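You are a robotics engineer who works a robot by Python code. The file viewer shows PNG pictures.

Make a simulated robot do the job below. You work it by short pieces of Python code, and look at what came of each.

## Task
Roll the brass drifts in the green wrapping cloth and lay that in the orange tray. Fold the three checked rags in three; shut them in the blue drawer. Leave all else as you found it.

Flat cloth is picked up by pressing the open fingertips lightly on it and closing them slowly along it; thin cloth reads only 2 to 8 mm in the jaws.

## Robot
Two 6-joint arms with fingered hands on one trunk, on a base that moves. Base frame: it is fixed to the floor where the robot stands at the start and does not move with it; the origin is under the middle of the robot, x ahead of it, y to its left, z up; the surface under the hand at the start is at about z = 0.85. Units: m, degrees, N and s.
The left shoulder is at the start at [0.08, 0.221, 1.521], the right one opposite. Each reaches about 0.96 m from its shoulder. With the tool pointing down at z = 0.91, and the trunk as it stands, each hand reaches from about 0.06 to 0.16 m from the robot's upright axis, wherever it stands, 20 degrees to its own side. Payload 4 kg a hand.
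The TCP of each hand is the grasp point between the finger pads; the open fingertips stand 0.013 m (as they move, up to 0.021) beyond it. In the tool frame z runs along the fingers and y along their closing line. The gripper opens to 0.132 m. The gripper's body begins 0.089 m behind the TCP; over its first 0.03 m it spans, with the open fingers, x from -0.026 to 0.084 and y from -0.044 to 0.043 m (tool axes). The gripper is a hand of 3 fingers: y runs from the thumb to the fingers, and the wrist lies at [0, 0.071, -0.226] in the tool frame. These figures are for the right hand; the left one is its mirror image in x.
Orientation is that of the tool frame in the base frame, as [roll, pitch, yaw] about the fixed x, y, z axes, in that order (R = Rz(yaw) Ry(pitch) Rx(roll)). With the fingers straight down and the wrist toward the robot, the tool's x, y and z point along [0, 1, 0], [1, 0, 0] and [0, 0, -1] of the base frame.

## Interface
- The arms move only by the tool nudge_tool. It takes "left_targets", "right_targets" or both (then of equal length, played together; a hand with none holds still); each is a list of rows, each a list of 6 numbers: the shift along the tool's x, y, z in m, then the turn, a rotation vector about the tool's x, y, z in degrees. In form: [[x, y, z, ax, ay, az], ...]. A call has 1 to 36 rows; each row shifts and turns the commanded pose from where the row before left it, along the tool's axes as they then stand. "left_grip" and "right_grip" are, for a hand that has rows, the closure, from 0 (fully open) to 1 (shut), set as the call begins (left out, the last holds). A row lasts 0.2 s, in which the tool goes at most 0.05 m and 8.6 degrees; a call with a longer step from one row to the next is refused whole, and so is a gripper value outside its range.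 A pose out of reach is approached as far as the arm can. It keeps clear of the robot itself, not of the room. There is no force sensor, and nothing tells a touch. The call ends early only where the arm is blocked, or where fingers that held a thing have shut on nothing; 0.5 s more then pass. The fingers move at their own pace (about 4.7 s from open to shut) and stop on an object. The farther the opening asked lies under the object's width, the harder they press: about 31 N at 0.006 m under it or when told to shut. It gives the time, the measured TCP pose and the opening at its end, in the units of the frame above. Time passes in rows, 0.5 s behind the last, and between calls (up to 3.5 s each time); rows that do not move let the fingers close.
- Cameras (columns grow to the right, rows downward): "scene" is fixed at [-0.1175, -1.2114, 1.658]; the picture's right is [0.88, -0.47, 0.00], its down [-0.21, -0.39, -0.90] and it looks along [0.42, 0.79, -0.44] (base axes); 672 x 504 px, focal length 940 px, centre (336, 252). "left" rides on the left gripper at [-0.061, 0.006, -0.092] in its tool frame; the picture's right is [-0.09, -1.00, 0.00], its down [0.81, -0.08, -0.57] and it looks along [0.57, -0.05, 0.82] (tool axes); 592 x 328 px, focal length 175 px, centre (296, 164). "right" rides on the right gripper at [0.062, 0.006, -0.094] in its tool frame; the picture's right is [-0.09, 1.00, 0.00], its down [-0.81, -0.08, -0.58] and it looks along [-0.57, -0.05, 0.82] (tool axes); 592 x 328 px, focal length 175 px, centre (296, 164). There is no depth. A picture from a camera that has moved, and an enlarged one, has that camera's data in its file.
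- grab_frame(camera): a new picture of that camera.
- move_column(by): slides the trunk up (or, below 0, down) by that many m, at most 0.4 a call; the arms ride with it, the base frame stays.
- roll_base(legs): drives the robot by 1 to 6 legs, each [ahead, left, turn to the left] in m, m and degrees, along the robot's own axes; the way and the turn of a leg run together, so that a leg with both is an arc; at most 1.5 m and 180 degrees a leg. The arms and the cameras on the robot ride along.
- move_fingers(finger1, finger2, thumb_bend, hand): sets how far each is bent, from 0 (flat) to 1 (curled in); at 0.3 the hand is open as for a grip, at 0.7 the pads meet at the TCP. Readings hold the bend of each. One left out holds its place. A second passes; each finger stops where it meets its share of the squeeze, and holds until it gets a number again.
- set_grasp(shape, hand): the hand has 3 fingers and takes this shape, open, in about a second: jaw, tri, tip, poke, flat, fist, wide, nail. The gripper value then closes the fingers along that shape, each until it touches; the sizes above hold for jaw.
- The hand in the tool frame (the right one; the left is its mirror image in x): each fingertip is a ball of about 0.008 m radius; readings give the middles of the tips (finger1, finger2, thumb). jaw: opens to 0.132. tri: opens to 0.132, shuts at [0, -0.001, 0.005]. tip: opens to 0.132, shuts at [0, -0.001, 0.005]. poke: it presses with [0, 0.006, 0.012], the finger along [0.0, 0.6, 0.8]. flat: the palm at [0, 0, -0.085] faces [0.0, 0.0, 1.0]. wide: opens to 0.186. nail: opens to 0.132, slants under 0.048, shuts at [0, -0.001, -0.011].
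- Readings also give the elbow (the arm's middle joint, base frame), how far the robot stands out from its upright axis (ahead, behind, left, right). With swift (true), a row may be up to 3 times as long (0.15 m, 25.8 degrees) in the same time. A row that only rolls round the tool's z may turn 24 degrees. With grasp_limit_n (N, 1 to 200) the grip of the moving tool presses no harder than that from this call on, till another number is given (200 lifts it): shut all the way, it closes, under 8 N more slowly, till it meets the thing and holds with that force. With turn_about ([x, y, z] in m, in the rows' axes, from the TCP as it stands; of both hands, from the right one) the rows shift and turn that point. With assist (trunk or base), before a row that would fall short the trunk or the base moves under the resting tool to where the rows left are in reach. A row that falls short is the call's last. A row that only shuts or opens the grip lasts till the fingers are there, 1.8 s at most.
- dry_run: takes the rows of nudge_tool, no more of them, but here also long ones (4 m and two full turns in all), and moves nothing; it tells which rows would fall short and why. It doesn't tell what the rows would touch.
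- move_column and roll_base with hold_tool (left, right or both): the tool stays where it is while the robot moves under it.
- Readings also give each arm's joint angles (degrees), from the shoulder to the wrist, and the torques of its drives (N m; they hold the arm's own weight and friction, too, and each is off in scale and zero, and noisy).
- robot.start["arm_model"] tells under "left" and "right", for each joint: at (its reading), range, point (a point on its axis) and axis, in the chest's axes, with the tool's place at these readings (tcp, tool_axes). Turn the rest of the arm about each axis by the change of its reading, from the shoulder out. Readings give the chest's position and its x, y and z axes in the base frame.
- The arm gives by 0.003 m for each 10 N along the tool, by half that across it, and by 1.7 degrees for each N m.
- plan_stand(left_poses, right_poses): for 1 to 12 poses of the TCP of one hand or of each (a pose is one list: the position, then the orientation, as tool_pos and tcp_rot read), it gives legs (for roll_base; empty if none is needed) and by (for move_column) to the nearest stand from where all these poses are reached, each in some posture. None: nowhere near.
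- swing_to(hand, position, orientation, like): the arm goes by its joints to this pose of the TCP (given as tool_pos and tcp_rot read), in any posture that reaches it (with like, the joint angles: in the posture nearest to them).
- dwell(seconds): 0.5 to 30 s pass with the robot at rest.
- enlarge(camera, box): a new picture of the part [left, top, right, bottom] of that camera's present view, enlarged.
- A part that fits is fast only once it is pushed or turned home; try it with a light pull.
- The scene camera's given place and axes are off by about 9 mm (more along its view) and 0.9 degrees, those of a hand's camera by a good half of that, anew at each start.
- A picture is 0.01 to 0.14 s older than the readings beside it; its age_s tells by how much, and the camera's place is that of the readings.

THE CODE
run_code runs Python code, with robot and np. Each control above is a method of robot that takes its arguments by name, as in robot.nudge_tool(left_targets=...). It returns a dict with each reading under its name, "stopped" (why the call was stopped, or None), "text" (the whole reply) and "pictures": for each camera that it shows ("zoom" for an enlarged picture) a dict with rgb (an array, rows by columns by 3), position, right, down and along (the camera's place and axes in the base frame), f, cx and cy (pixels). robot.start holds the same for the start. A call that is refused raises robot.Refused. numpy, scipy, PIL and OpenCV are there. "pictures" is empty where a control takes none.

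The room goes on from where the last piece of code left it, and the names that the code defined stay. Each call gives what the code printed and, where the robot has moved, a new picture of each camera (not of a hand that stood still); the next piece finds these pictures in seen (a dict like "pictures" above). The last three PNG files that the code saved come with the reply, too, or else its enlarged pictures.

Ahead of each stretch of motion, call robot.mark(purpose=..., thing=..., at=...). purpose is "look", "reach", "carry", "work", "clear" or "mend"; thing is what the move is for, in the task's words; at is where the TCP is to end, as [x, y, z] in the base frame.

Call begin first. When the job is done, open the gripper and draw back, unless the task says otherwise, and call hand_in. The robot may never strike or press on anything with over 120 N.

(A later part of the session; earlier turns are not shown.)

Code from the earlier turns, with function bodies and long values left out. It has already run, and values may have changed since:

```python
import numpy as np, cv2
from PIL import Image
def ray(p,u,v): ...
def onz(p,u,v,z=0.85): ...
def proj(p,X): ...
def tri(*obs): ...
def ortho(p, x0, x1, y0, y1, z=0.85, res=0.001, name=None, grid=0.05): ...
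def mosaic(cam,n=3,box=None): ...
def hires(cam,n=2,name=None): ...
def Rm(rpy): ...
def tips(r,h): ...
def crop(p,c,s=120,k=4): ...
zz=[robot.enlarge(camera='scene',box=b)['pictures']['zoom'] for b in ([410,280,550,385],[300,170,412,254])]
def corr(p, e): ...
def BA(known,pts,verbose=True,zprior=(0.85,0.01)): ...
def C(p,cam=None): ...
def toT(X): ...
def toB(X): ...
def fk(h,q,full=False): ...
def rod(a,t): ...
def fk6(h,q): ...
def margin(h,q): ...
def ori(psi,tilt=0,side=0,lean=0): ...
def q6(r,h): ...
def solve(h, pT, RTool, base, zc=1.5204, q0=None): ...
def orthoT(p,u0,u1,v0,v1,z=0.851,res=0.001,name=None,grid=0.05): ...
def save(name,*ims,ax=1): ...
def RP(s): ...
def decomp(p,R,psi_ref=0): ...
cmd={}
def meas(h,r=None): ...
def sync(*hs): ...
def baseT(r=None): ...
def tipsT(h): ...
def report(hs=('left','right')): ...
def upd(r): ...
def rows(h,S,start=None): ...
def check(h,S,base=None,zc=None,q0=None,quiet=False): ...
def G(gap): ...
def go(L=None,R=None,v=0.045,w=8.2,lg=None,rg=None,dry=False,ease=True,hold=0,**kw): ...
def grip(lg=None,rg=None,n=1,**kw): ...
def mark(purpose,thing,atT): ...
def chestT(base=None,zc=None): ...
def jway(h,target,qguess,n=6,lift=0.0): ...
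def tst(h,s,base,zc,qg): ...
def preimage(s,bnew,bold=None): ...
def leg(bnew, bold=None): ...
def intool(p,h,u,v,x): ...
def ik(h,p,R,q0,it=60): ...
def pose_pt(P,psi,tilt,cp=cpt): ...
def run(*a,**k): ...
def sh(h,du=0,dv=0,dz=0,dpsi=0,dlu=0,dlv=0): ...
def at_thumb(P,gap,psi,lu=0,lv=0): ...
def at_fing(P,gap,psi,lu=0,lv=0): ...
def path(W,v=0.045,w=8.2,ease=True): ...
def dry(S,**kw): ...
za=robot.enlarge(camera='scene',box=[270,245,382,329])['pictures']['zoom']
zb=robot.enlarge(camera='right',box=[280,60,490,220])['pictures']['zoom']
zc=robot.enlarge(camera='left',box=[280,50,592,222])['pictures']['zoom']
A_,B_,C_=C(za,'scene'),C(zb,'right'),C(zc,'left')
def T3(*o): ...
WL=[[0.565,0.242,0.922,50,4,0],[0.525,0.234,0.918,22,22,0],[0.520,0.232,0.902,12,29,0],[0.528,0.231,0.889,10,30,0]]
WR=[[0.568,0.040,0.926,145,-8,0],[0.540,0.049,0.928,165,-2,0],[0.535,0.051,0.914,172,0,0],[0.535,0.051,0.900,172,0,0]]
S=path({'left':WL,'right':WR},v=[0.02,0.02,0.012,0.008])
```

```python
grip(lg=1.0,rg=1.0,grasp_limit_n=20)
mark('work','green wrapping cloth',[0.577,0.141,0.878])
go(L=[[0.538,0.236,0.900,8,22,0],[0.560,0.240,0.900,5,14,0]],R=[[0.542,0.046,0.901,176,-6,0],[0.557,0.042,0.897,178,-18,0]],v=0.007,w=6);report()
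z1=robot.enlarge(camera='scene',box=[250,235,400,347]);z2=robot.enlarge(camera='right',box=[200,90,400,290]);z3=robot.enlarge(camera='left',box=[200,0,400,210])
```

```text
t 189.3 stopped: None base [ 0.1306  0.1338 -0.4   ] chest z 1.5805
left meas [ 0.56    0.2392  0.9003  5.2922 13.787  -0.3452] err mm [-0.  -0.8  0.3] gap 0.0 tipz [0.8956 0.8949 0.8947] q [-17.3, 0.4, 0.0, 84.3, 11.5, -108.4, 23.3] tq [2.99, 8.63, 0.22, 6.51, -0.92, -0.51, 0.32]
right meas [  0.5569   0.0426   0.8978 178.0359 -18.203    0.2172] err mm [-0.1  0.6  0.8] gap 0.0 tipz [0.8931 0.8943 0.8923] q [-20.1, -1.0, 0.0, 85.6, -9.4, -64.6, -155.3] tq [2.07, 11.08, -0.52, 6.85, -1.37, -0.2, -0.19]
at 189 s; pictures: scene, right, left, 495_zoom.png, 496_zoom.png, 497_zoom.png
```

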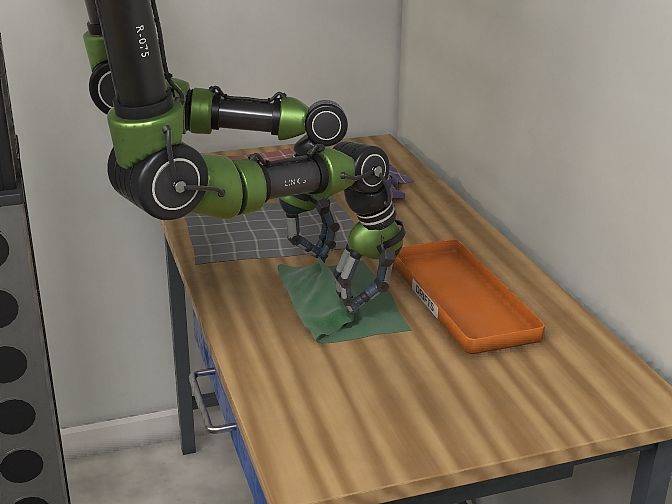

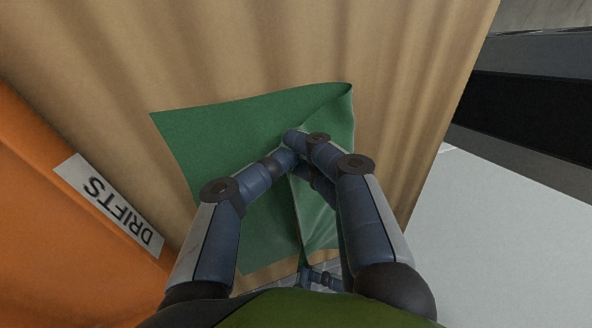

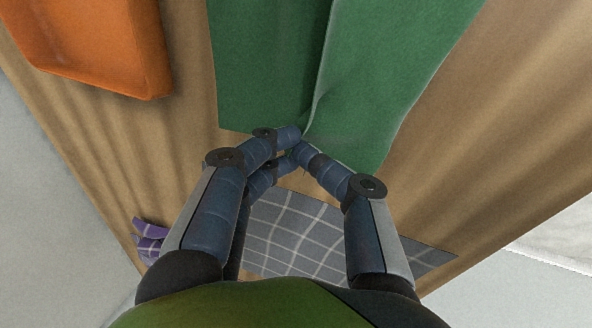

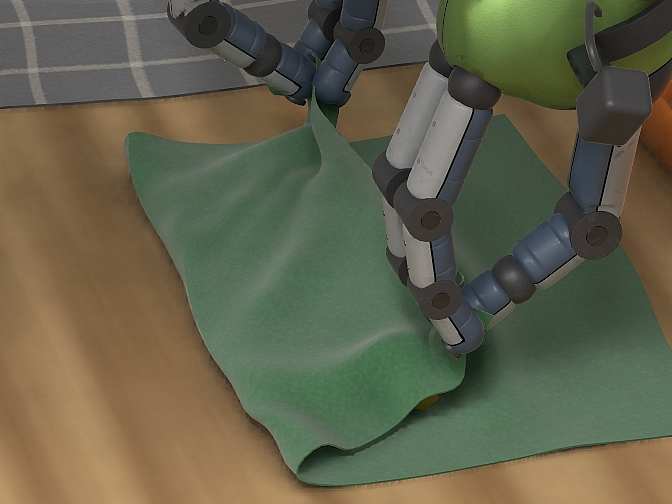

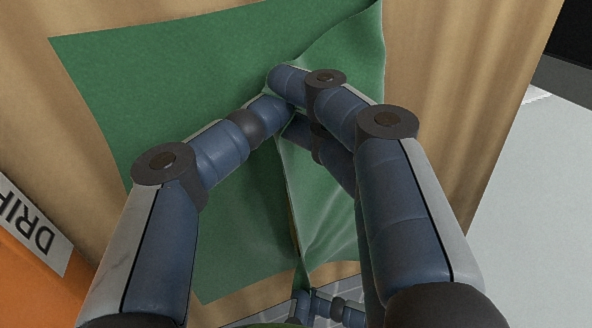

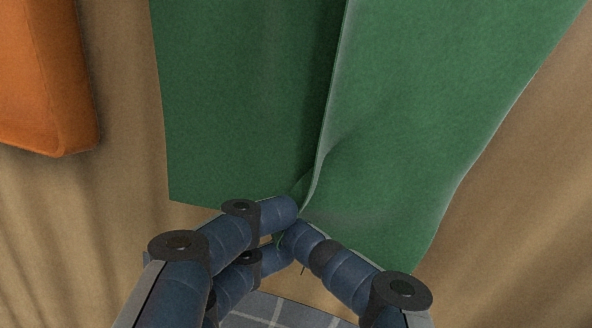

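```python
go(L=[[0.572,0.238,0.890,5,12,0],[0.579,0.238,0.874,5,9,0]],R=[[0.568,0.044,0.888,178,-28,0],[0.574,0.044,0.874,178,-36,0]],v=0.007,w=6)
mark('clear','green wrapping cloth',[0.59,0.141,0.90])
go(L=[sh('left',du=0.006,dz=0.001),sh('left',du=0.014,dz=0.008),sh('left',du=0.024,dz=0.030)],R=[sh('right',du=0.006,dz=0.003,dlu=4),sh('right',du=0.014,dz=0.010,dlu=12),sh('right',du=0.026,dz=0.030,dlu=26)],v=[0.003,0.005,0.012],lg=G(0.020),rg=G(0.020));report()
z1=robot.enlarge(camera='scene',box=[250,235,420,362]);Image.fromarray(z1['pictures']['zoom']['rgb']).save('a.png')
HL27=hires('left',2);c27=C(HL27);HR27=hires('right',2);r27=C(HR27)
save('b.png',orthoT(c27,0.44,0.70,-0.02,0.30,0.855,0.0005,grid=0.02),orthoT(r27,0.44,0.70,-0.02,0.30,0.855,0.0005,grid=0.02))
```

```text
t 193.1 stopped: None base [ 0.1306  0.1338 -0.4   ] chest z 1.5805
left meas [0.6026 0.2384 0.9035 5.1545 8.9267 0.0996] err mm [-0.4  0.4 -0.5] gap 0.0209 tipz [0.9015 0.9011 0.8968] q [-15.2, 10.2, 0.0, 72.8, 11.6, -111.7, 21.5] tq [0.57, 12.39, 0.11, 7.13, 0.25, -0.21, -0.07]
right meas [  0.5999   0.0438   0.9043 178.0643 -10.2076  -0.0574] err mm [-0.1 -0.2  0.3] gap 0.0206 tipz [0.903  0.9019 0.8966] q [-19.9, 0.4, 0.0, 84.9, -13.1, -58.0, -153.8] tq [0.34, 11.69, -0.86, 7.71, -0.12, 0.24, -0.05]
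at 193 s; pictures: scene, right, left, a.png, b.png
```

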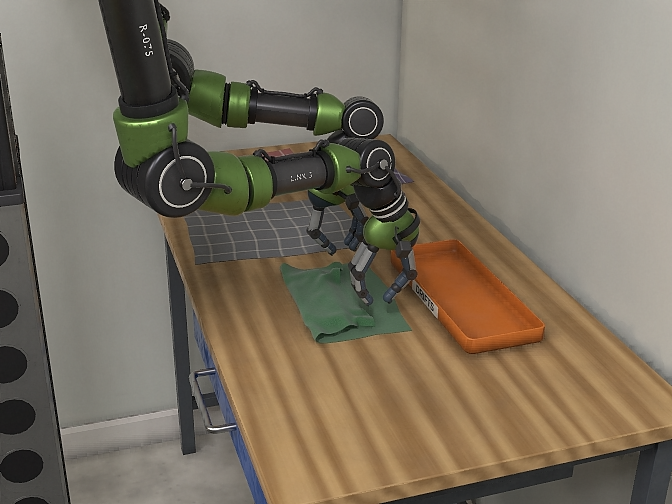

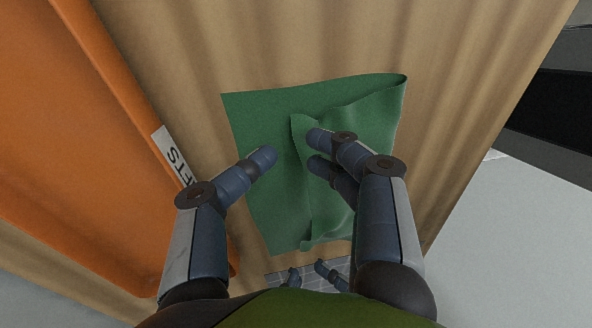

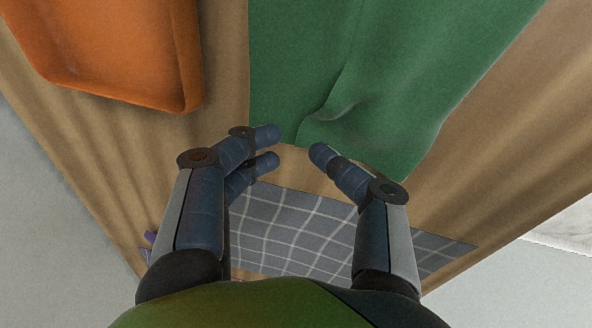

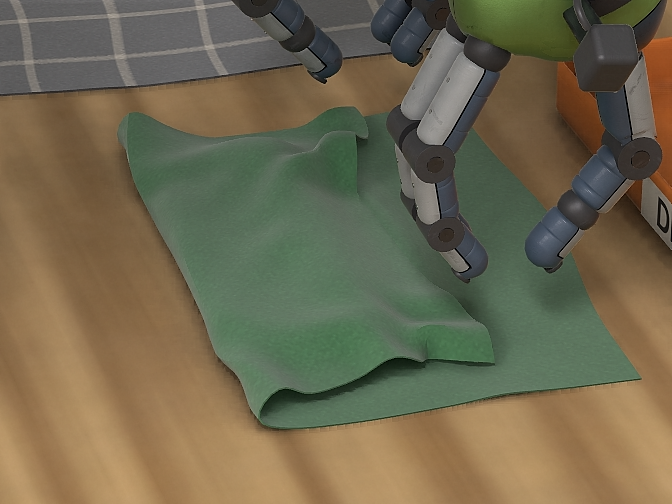

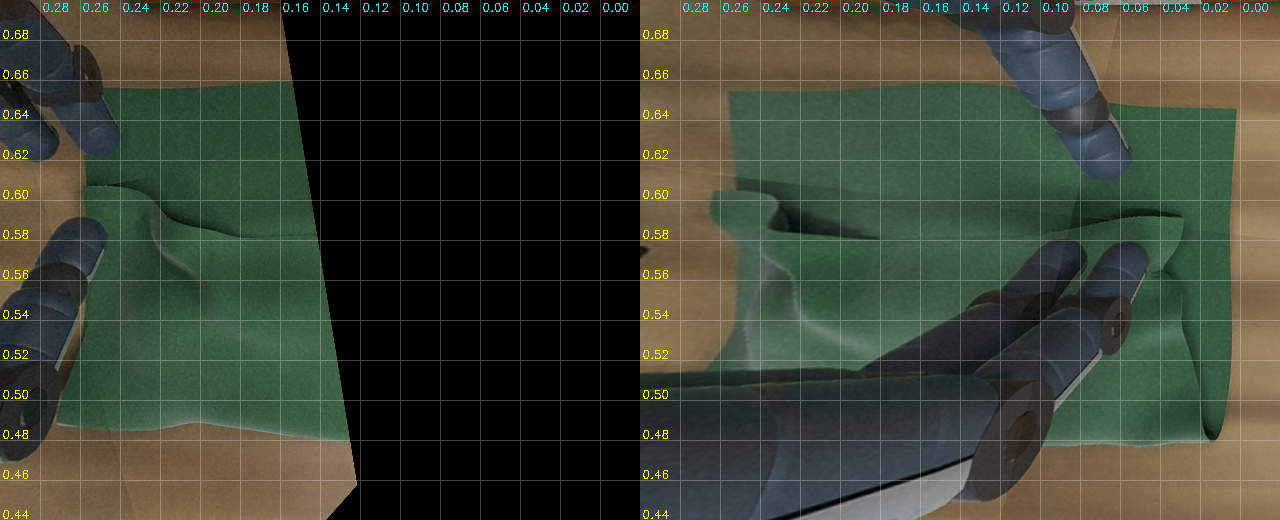

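```python
g=0.062
def two(Pf,Pt,v,psi,lv=0):
    # fingers' middle at Pf=(u,z), thumb at Pt=(u,z); returns pose and gap
    d=np.array(Pt)-np.array(Pf);L=np.linalg.norm(d);lu=np.degrees(np.arctan2(d[1],d[0]))-np.degrees(0.001/L)
    gap=L-0.017;return at_thumb([Pt[0],v,Pt[1]],gap,psi,lu,lv),gap
PL,gL=two((0.506,0.874+0.022),(0.583,0.8615+0.022),0.208,-181,-3);PR,gR=two((0.503,0.874+0.022),(0.583,0.8615+0.022),0.072,179,3)
print(PL,gL,PR,gR)
WL=[[0.60,0.245,0.922,-35,14,-4],[0.585,0.25,0.925,-95,6,-6],[0.56,0.23,0.915,-150,-4,-4],PL]
WR=[[0.59,0.035,0.912,178,-10,0],[0.575,0.03,0.915,178,-10,1],[0.555,0.05,0.908,178.5,-10,2],PR]
S=path({'left':WL,'right':WR},w=12)
if dry(S):
    mark('reach','green wrapping cloth',(PL+PR)/2)
    run(S,lg=G(gL),rg=G(gR),swift=True);report();print(tipsT('left'),tipsT('right'))
    HL28=hires('left',2);c28=C(HL28);HR28=hires('right',2);r28=C(HR28)
    save('b.png',orthoT(c28,0.44,0.70,0.10,0.30,0.853,0.0005,grid=0.02),orthoT(r28,0.44,0.70,-0.02,0.18,0.853,0.0005,grid=0.02))
```

```text
[   0.5448    0.2091    0.8942 -181.       -9.9553   -3.    ] 0.061008012408982654 [  0.5433   0.0723   0.8943 179.      -9.5883   3.    ] 0.06397067370350819
left n 17 margins [2, 1, 2, 3, 5, 8, 11, 15, 20, 26, 31, 37, 43, 48, 40, 27, 20] qend [ -23.   -7.   91.  -10.  -56. -152.] max dq [ 1.  2.  3.  8.  6. 13.] elbow/wrist max u,v [0.3  0.36 0.63 0.24]
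right n 17 margins [18, 18, 17, 17, 17, 17, 17, 17, 17, 17, 18, 18, 20, 21, 22, 24, 25] qend [ -27.   -6.   89.  -13.  -56. -147.] max dq [1. 1. 1. 1. 1. 2.] elbow/wrist max u,v [ 0.26 -0.07  0.57  0.06]
every row is in reach
t 197.0 stopped: None base [ 0.1306  0.1338 -0.4   ] chest z 1.5805
left meas [   0.5446    0.21      0.8944 -180.9713  -10.0416   -2.946 ] err mm [-0.2  0.9  0.2] gap 0.0605 tipz [0.8953 0.8962 0.8838] q [-24.4, -6.7, 0.0, 90.5, -11.1, -55.3, -151.7] tq [1.3, 7.01, 0.28, 8.17, 0.06, 0.39, -0.05]
right meas [  0.5434   0.0716   0.8944 178.9386 -10.0405   2.9005] err mm [ 0.2 -0.7  0.1] gap 0.0632 tipz [0.8964 0.8964 0.8839] q [-25.7, -6.4, 0.0, 90.2, -13.3, -56.4, -147.5] tq [1.12, 9.79, -0.23, 7.74, -0.01, 0.44, 0.01]
[[0.5068 0.2223 0.8953]
 [0.5063 0.1985 0.8962]
 [0.5824 0.2089 0.8838]] [[0.5038 0.0597 0.8964]
 [0.5046 0.0847 0.8964]
 [0.5833 0.0713 0.8839]]
at 197 s; pictures: scene, right, left, b.png
```

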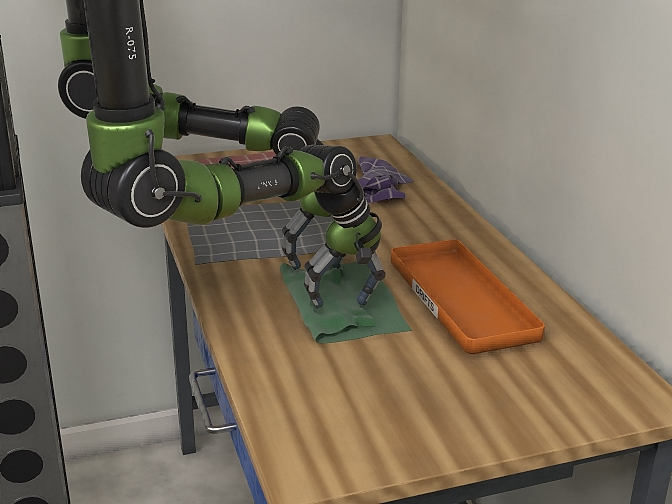

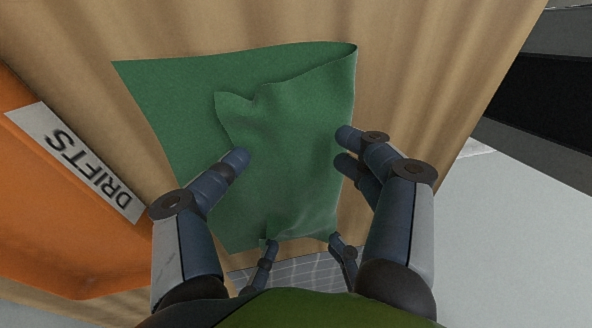

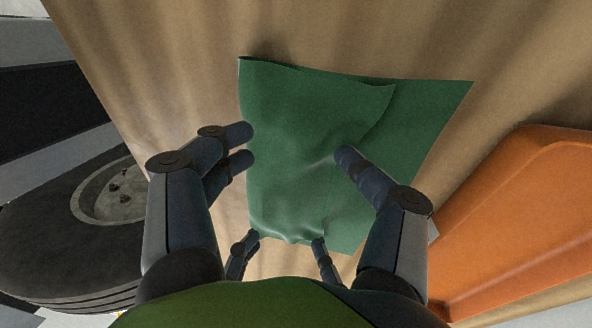

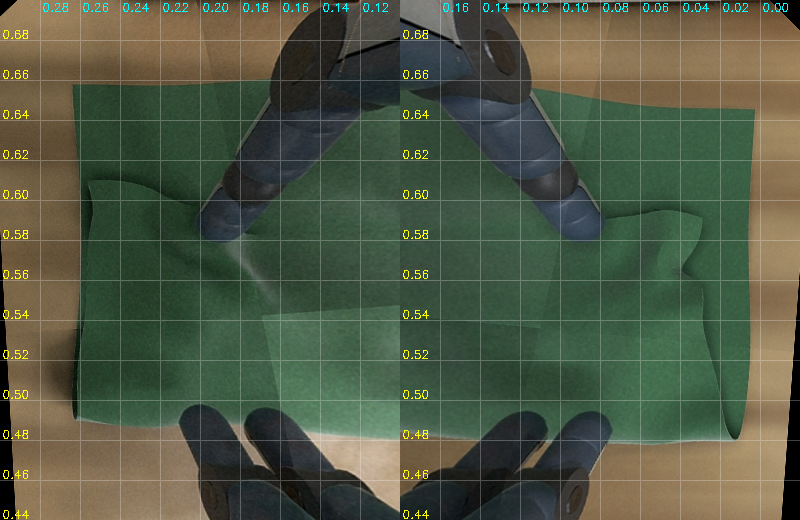

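```python
ut=0.586
go(L=[two((0.508,0.8725),(ut+0.002,0.860),0.208,-181,-3)[0]],R=[two((0.505,0.8725),(ut,0.860),0.072,179,3)[0]],v=0.009);report();print(tipsT('left'),tipsT('right'))
mark('work','green wrapping cloth',[0.565,0.14,0.872])
ks=np.array([0.4,1.4,2.4,3.4,4.4,5.4,6.4,6.8])/6.8
SL=[two((0.508+0.038*k,0.8725+0.001*k),(ut+0.002,0.860),0.208,-181,-3) for k in ks];SR=[two((0.505+0.038*k,0.8725+0.001*k),(ut,0.860),0.072,179,3) for k in ks]
S={'left':np.array([s[0] for s in SL]),'right':np.array([s[0] for s in SR])}
for h in S: check(h,S[h])
run(S,lg=G(SL[-1][1]),rg=G(SR[-1][1]));report();print(tipsT('left'),tipsT('right'))
z1=robot.enlarge(camera='scene',box=[260,235,430,362]);z2=robot.enlarge(camera='right',box=[170,40,430,260]);z3=robot.enlarge(camera='left',box=[170,40,430,260])
```

```text
t 198.1 stopped: None base [ 0.1306  0.1338 -0.4   ] chest z 1.5806
left meas [   0.5477    0.2092    0.8715 -180.8743   -9.5389   -3.17  ] err mm [-0.5  0.1  0.8] gap 0.0605 tipz [0.872  0.873  0.8612] q [-24.2, -5.5, 0.0, 85.3, -11.6, -50.9, -150.6] tq [0.88, 6.97, 0.27, 7.03, -0.13, 0.54, 0.0]
right meas [  0.5462   0.0719   0.8723 179.0184  -9.5472   2.7762] err mm [ 0.5 -0.4  1.5] gap 0.0632 tipz [0.8731 0.8739 0.8621] q [-25.7, -5.3, 0.0, 85.2, -14.4, -52.3, -146.2] tq [1.67, 7.71, 0.47, 5.55, -0.16, 0.27, 0.17]
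[[0.5099 0.2215 0.872 ]
 [0.5095 0.1977 0.873 ]
 [0.5857 0.2082 0.8612]] [[0.5055 0.0605 0.8731]
 [0.5073 0.085  0.8739]
 [0.5862 0.0717 0.8621]]
left n 8 margins [20, 19, 18, 17, 16, 15, 14, 14] qend [ -20.    3.   77.   -5.  -59. -158.] max dq [1. 2. 2. 1. 2. 1.] elbow/wrist max u,v [0.27 0.35 0.58 0.22]
right n 8 margins [26, 25, 24, 23, 22, 21, 19, 19] qend [ -23.    4.   75.   -7.  -59. -153.] max dq [1. 2. 2. 1. 1. 1.] elbow/wrist max u,v [ 0.27 -0.06  0.58  0.06]
t 200.3 stopped: None base [ 0.1306  0.1338 -0.4   ] chest z 1.5806
left meas [   0.5676    0.2093    0.8728 -180.7994  -18.9241   -3.4024] err mm [-0.4  0.5  1.7] gap 0.0172 tipz [0.8734 0.8742 0.8662] q [-20.5, 2.7, 0.0, 77.0, -4.7, -58.7, -157.4] tq [1.1, 8.02, 0.31, 6.04, -0.1, 0.22, -0.13]
right meas [  0.5661   0.0709   0.873  178.7282 -18.6236   3.0608] err mm [ 0.6 -1.1  1.8] gap 0.0172 tipz [0.8732 0.8743 0.8658] q [-21.7, 2.6, 0.0, 77.2, -7.0, -59.2, -153.5] tq [2.16, 10.26, -0.48, 5.2, -0.26, 0.21, -0.08]
[[0.5504 0.2215 0.8734]
 [0.553  0.197  0.8742]
 [0.5781 0.2094 0.8662]] [[0.5499 0.0591 0.8732]
 [0.5535 0.0833 0.8743]
 [0.5774 0.0709 0.8658]]
at 200 s; pictures: scene, right, left, 524_zoom.png, 525_zoom.png, 526_zoom.png
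```

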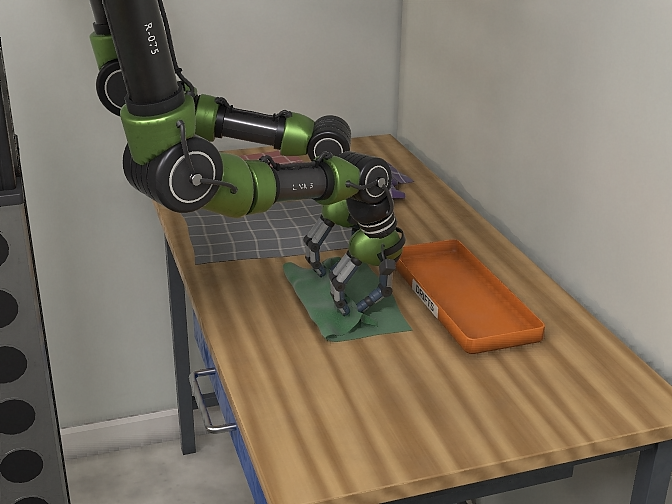

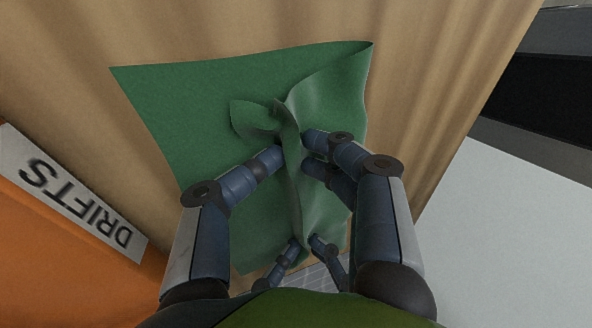

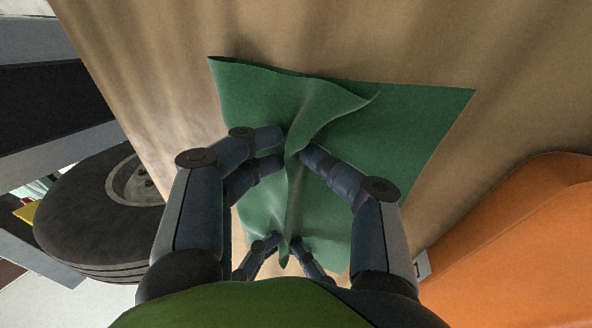

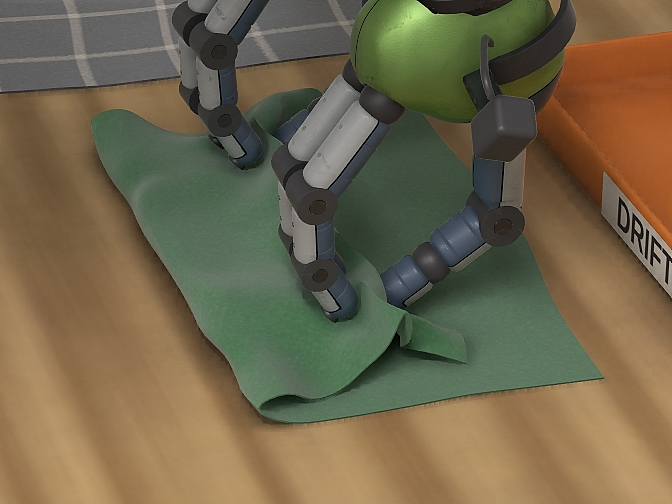

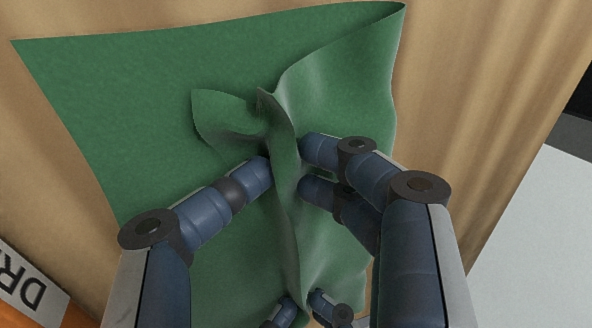

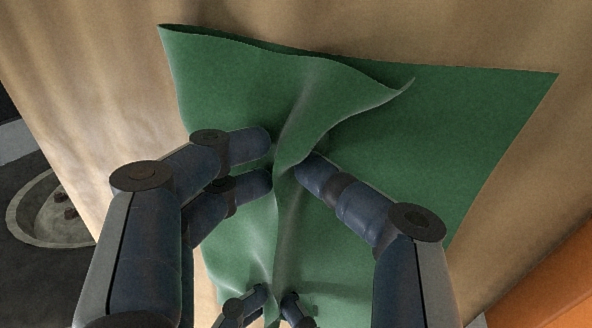

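```python
import inspect
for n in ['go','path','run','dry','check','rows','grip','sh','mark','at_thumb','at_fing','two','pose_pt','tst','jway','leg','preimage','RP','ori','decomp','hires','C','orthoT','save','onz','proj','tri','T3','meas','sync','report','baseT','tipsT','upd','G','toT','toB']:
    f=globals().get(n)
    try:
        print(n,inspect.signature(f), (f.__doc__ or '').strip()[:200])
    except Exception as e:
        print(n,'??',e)
report(['left','right'])
print(cmd)
import time
```

```text
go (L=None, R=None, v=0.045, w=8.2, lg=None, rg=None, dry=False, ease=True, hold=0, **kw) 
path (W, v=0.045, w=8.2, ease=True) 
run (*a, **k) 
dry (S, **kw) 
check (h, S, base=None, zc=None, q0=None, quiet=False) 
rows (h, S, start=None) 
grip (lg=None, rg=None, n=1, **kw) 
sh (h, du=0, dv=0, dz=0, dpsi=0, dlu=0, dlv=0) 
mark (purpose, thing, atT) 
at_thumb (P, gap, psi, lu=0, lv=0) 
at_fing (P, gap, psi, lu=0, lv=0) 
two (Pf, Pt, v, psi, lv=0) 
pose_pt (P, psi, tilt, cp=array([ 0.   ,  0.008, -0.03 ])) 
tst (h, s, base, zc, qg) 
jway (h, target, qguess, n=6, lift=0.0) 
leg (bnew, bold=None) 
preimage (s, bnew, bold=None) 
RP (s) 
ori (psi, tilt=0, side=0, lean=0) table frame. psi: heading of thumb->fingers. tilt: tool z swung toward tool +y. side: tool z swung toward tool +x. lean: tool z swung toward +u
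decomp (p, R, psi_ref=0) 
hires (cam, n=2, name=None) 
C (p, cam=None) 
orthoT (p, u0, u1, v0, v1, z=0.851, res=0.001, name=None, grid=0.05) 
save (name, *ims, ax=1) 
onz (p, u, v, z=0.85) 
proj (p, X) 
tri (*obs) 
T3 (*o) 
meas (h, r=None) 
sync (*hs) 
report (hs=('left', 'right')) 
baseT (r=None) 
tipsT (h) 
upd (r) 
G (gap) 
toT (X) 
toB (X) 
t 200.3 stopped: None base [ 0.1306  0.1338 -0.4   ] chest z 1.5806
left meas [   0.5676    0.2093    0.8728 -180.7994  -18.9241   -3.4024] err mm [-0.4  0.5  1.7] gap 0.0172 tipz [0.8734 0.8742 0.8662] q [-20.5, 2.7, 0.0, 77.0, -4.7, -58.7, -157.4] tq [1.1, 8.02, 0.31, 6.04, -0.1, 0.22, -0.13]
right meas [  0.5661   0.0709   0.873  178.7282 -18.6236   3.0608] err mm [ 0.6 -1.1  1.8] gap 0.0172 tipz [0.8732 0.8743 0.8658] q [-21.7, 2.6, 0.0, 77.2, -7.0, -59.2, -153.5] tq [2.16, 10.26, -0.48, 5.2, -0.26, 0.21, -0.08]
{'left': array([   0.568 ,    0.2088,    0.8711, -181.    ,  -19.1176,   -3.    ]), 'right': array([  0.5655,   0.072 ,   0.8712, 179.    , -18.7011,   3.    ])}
at 200 s; pictures: none, as the robot has not moved
```

```python
p=robot.enlarge(camera='scene',box=[0,0,672,504])
ps=robot.grab_frame(camera='scene')['pictures']['scene']
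X=toB(np.array([0.56,0.14,0.86]))
print(proj(C(ps,'scene'),X))
u,v=proj(C(ps,'scene'),X)[:2]
z=robot.enlarge(camera='scene',box=[int(u-75),int(v-60),int(u+75),int(v+52)])['pictures']['zoom']
pl=hires('left',2,'l_now'); pr=hires('right',2,'r_now')
save('s_now',z['rgb'])
```

```text
[335.6483 293.9439]
Traceback (most recent call last):
  File "code88", line 7, in <module>
    pl=hires('left',2,'l_now'); pr=hires('right',2,'r_now')
  File "code4", line 6, in hires
    if name: Image.fromarray(im.astype(np.uint8)).save(name)
             ~~~~~~~~~~~~~~~~~~~~~~~~~~~~~~~~~~~~~~~~~^^^^^^
ValueError: unknown file extension:
at 201 s; pictures: 532_zoom.png, 533_zoom.png, 534_zoom.png
```

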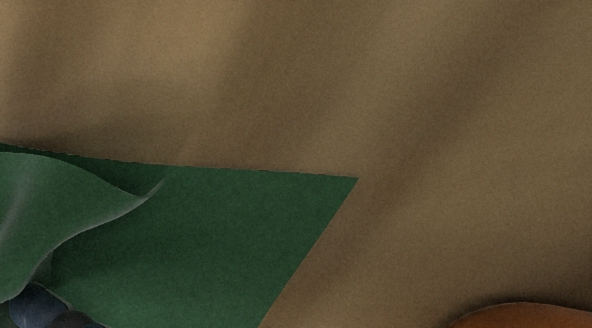

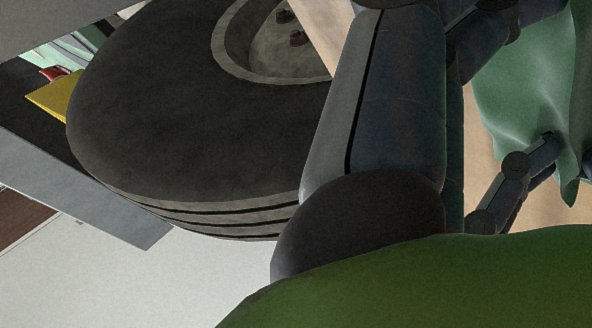

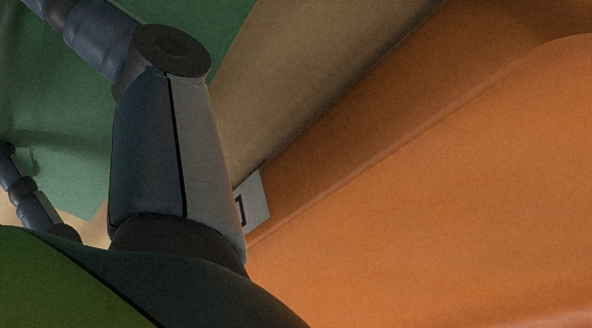

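```python
pl=hires('left',2,'l_now.png'); pr=hires('right',2,'r_now.png')
z=robot.enlarge(camera='scene',box=[260,235,410,347])['pictures']['zoom']
from PIL import Image
Image.fromarray(z['rgb']).save('s_now.png')
```

```text
at 201 s; pictures: l_now.png, r_now.png, s_now.png
```

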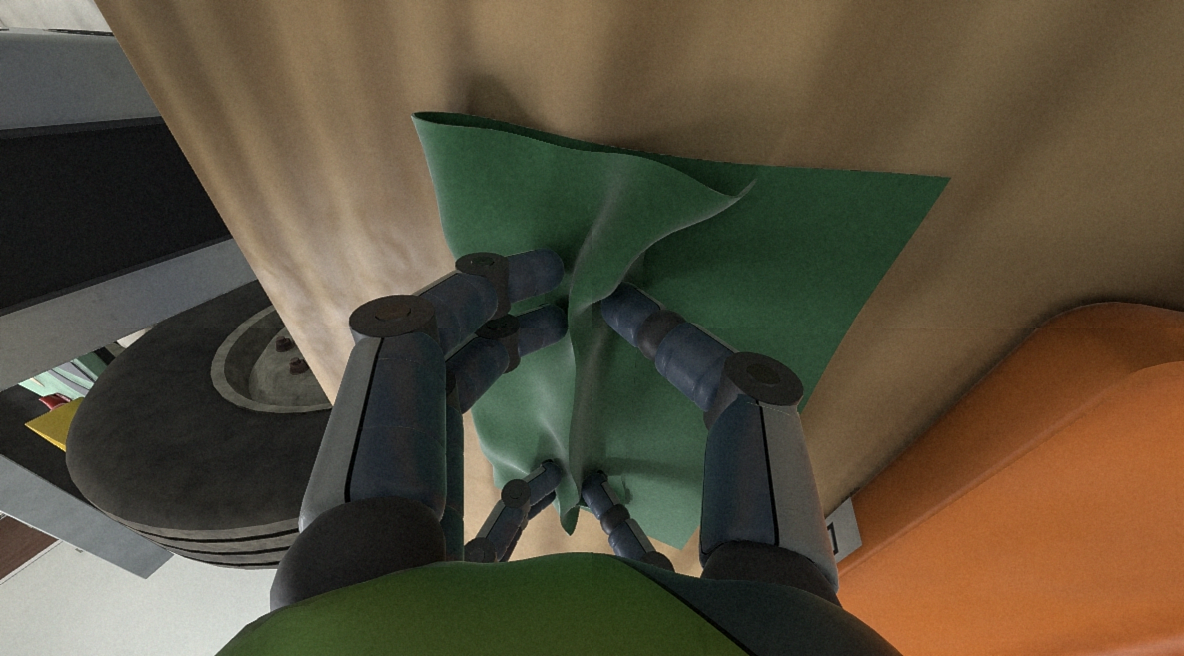

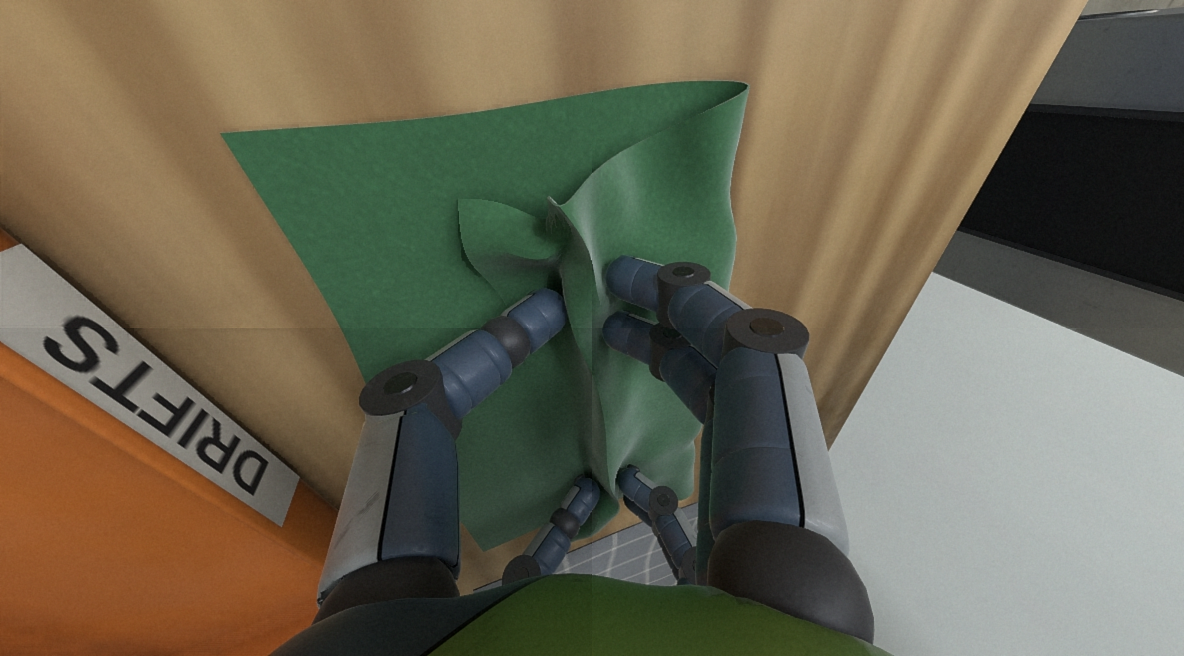

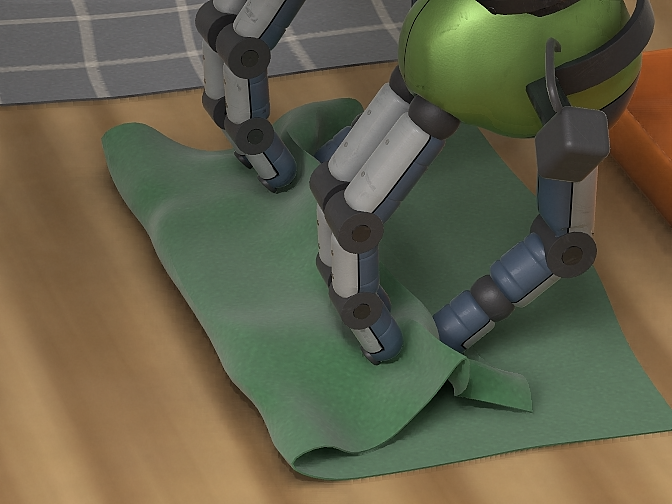

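```python
for h in ['left','right']: print(h,np.round(tipsT(h),4))
vL,vR=0.2088,0.072
def W(u,z,gap,lu):
    return at_fing(np.array([u,vL,z]),gap,-181,lu,-3), at_fing(np.array([u,vR,z]),gap,179,lu,3)
ws=[W(0.560,0.8722,0.026,-4),W(0.577,0.8722,0.034,10),W(0.598,0.8715,0.034,10)]
for w in ws: print(np.round(w[0],4),np.round(w[1],4))
S=path({'left':[w[0] for w in ws],'right':[w[1] for w in ws]},v=0.009,w=8.0)
print(len(S['left']))
print(dry(S))
```

```text
left [[0.5504 0.2215 0.8734]
 [0.553  0.197  0.8742]
 [0.5781 0.2094 0.8662]]
right [[0.5499 0.0591 0.8732]
 [0.5535 0.0833 0.8743]
 [0.5774 0.0709 0.8658]]
[   0.5813    0.2087    0.8757 -181.       -4.       -3.    ] [  0.5813   0.0714   0.8757 179.      -4.       3.    ]
[   0.6007    0.2087    0.8815 -181.       10.       -3.    ] [  0.6008   0.0712   0.8814 179.      10.       3.    ]
[   0.6217    0.2087    0.8808 -181.       10.       -3.    ] [  0.6218   0.0712   0.8807 179.      10.       3.    ]
8
left n 8 margins [15, 19, 24, 32, 37, 36, 35, 34] qend [ -24.   -6.   83.  -29.  -33. -138.] max dq [2. 4. 4. 8. 6. 8.] elbow/wrist max u,v [0.26 0.36 0.57 0.22]
right n 8 margins [20, 24, 30, 38, 43, 42, 41, 41] qend [ -26.   -4.   81.  -33.  -35. -131.] max dq [2. 3. 4. 9. 6. 8.] elbow/wrist max u,v [ 0.26 -0.07  0.56  0.06]
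every row is in reach
True
at 201 s; pictures: scene
```

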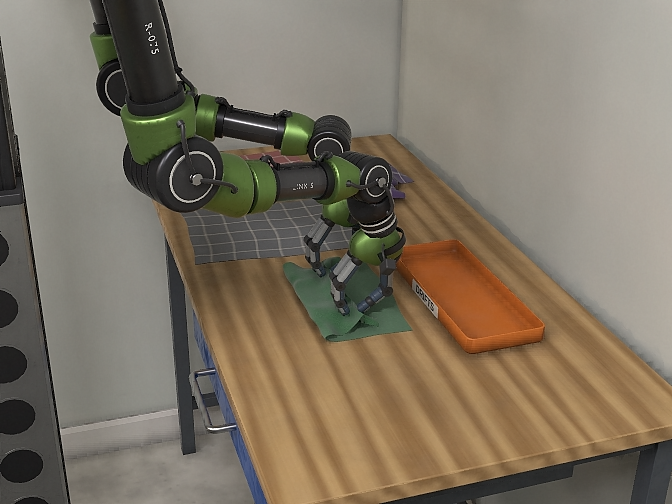

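```python
mark('work','roll the brass drifts in the green wrapping cloth',[0.62,0.14,0.88])
r=run(S,lg=G(0.034),rg=G(0.034))
report()
def look(tag,box=[260,235,410,347]):
    global pl,pr,zz
    pl=hires('left',2,'l_%s.png'%tag); pr=hires('right',2,'r_%s.png'%tag)
    zz=robot.enlarge(camera='scene',box=box)['pictures']['zoom']
    Image.fromarray(zz['rgb']).save('s_%s.png'%tag)
look('a1',[275,240,425,352])
```

```text
t 202.9 stopped: None base [ 0.1306  0.1338 -0.4   ] chest z 1.5805
left meas [   0.6215    0.2095    0.8816 -180.6256    9.7541   -3.3223] err mm [-0.2  0.7  0.8] gap 0.034 tipz [0.872  0.8719 0.8824] q [-24.4, -5.1, 0.0, 82.5, -29.9, -33.0, -136.5] tq [0.69, 7.71, 0.05, 7.57, -0.21, 0.72, 0.02]
right meas [  0.6214   0.07     0.8807 179.1342   9.8364   2.9669] err mm [-0.3 -1.2 -0. ] gap 0.0352 tipz [0.8707 0.8729 0.8812] q [-25.4, -4.8, 0.0, 82.0, -32.9, -34.3, -132.1] tq [1.1, 10.64, -0.24, 7.54, -0.29, 0.39, 0.16]
at 203 s; pictures: scene, right, left, l_a1.png, r_a1.png, s_a1.png
```

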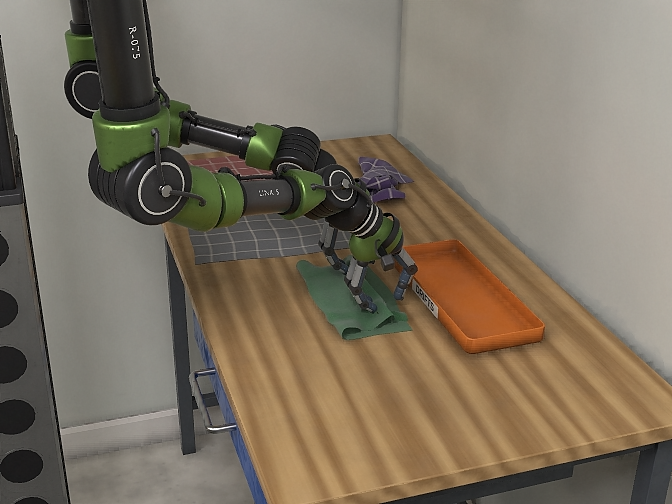

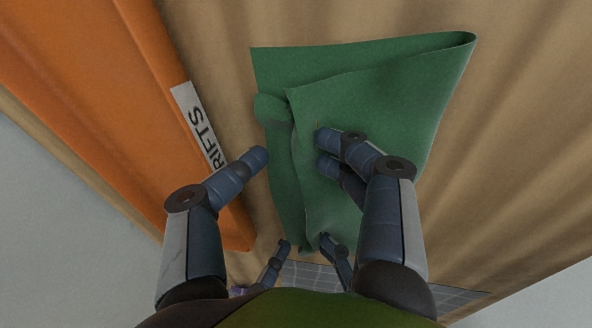

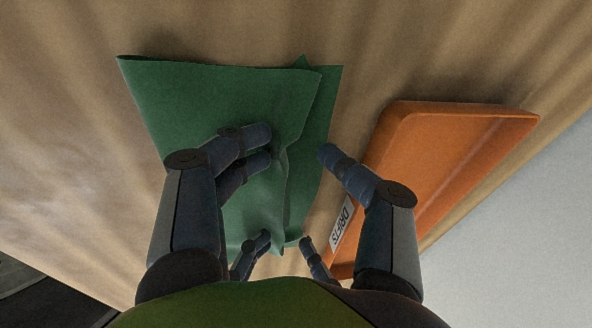

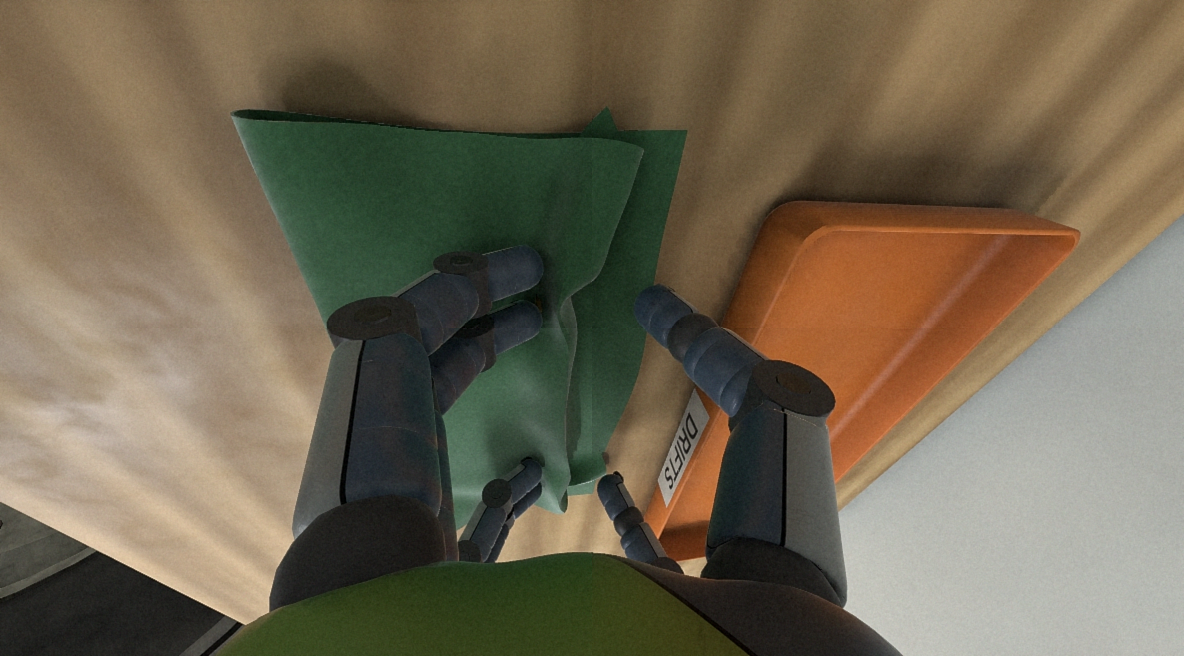

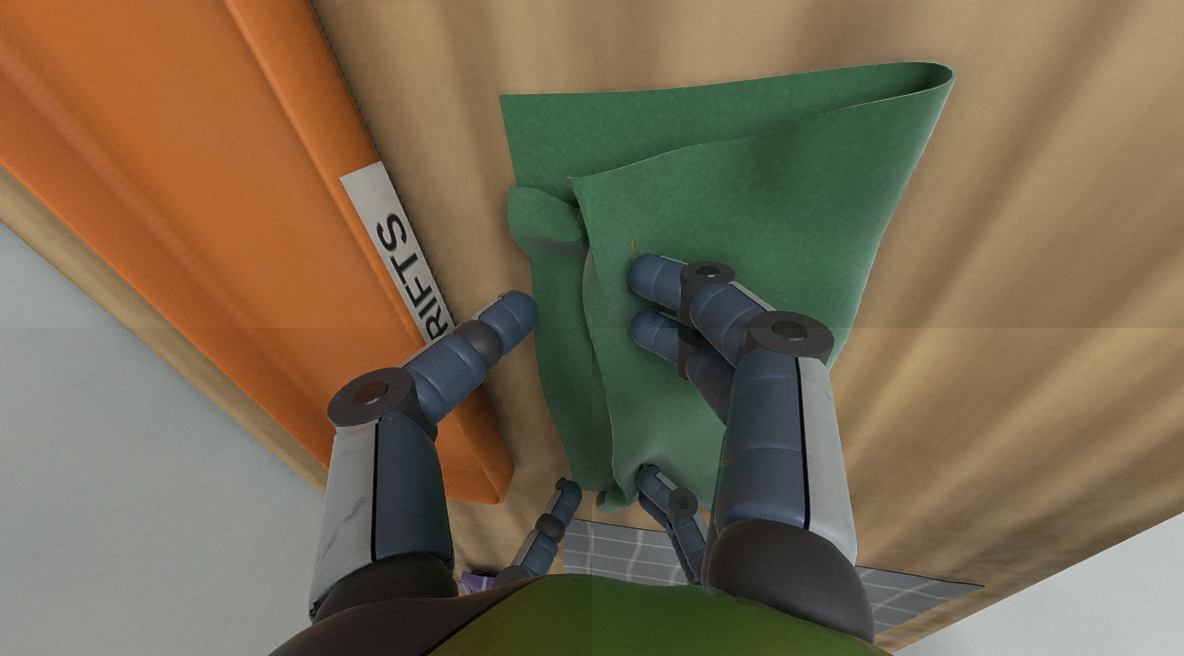

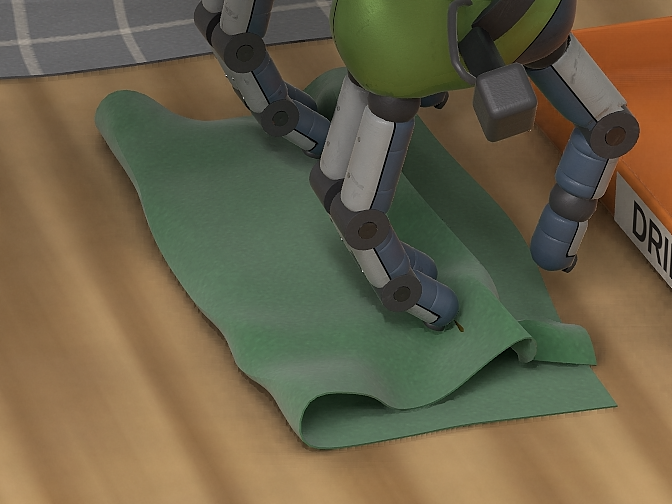

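```python
o1=orthoT(C(pl,'left'),0.48,0.72,-0.02,0.30,z=0.862,res=0.0005,grid=0.02)
o2=orthoT(C(pr,'right'),0.48,0.72,-0.02,0.30,z=0.862,res=0.0005,grid=0.02)
o3=orthoT(C(zz,'scene'),0.48,0.72,-0.02,0.30,z=0.862,res=0.0005,grid=0.02)
save('o12.png',o1,o2); save('o3.png',o3)
# the spot where the drift shows through
print(T3((C(pr,'right'),634,245),(C(zz,'scene'),459,326)))
```

```text
(array([0.6035, 0.0497, 0.8657]), [0.0002, 0.0002])
at 203 s; pictures: o12.png, o3.png
```

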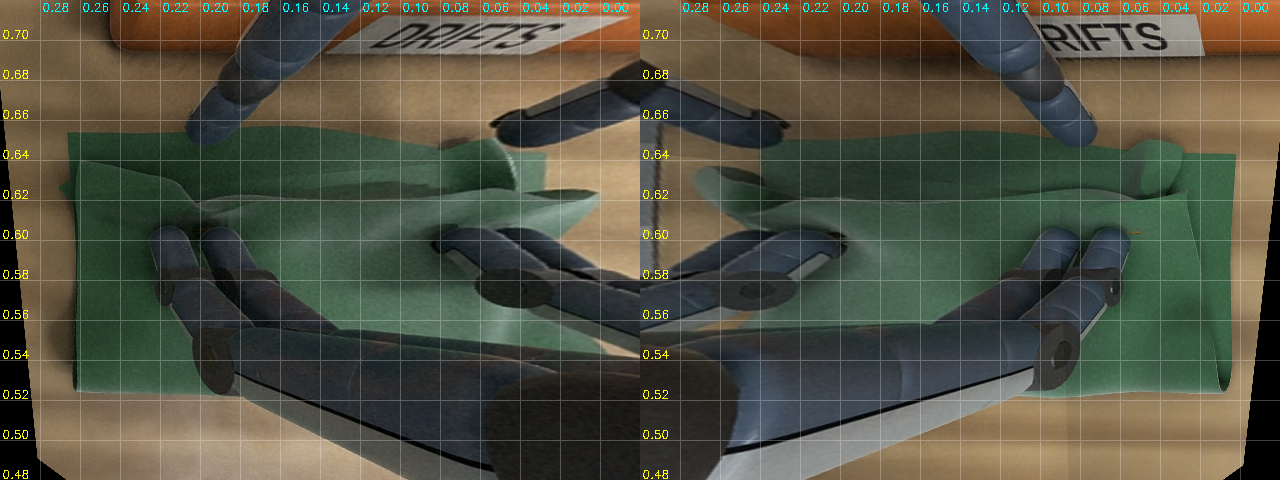

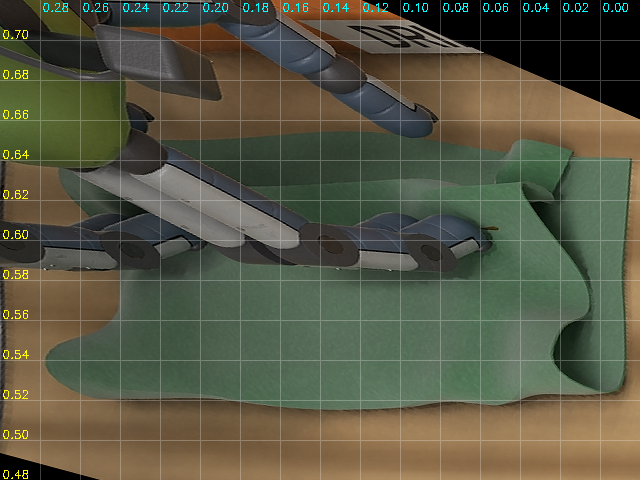

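```python
def WT(u,z,gap,lu):
    return at_thumb(np.array([u,vL,z]),gap,-181,lu,-3), at_thumb(np.array([u,vR,z]),gap,179,lu,3)
g=0.0345
ws=[WT(0.650,0.878,g,-4),WT(0.648,0.8648,g,-17),WT(0.625,0.8645,g,-24),WT(0.578,0.8645,g,-24)]
for w in ws: print(np.round(w[0],4),np.round(w[1],4))
S=path({'left':[w[0] for w in ws],'right':[w[1] for w in ws]},v=0.010,w=8.0)
if dry(S):
    mark('work','roll the brass drifts in the green wrapping cloth (tighten)',[0.56,0.14,0.875])
    r=run(S)
    report()
    look('a2',[255,238,405,350])
```

```text
[   0.6241    0.2095    0.8838 -181.       -4.       -3.    ] [  0.6241   0.0722   0.8838 179.      -4.       3.    ]
[   0.6241    0.2097    0.8763 -181.      -17.       -3.    ] [  0.6241   0.072    0.8763 179.     -17.       3.    ]
[   0.6026    0.2097    0.8788 -181.      -24.       -3.    ] [  0.6027   0.072    0.8788 179.     -24.       3.    ]
[   0.5556    0.2097    0.8788 -181.      -24.       -3.    ] [  0.5557   0.072    0.8788 179.     -24.       3.    ]
left n 12 margins [28, 20, 15, 12, 10, 10, 10, 11, 11, 12, 12, 12] qend [ -19.    4.   77.   -2.  -64. -160.] max dq [2. 5. 7. 9. 7. 8.] elbow/wrist max u,v [0.32 0.35 0.64 0.22]
right n 12 margins [34, 26, 20, 17, 15, 15, 15, 15, 16, 16, 17, 17] qend [ -22.    5.   74.   -4.  -64. -155.] max dq [2. 5. 7. 9. 7. 8.] elbow/wrist max u,v [ 0.33 -0.05  0.64  0.06]
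every row is in reach
t 205.9 stopped: None base [ 0.1306  0.1338 -0.4   ] chest z 1.5805
left meas [   0.5555    0.2108    0.8787 -180.8346  -23.7198   -3.2566] err mm [-0.1  1.  -0.1] gap 0.0336 tipz [0.8837 0.8844 0.8648] q [-20.0, 3.4, 0.0, 77.0, -2.6, -63.9, -158.9] tq [1.18, 9.62, 0.35, 7.7, 0.2, 0.11, -0.06]
right meas [  0.5559   0.071    0.8789 178.9383 -24.2323   3.026 ] err mm [ 0.2 -1.   0.1] gap 0.0329 tipz [0.884  0.8853 0.8637] q [-21.1, 4.2, 0.0, 76.1, -4.2, -64.8, -155.5] tq [0.6, 13.67, -0.49, 6.91, 0.19, 0.05, 0.07]
at 206 s; pictures: scene, right, left, l_a2.png, r_a2.png, s_a2.png
```

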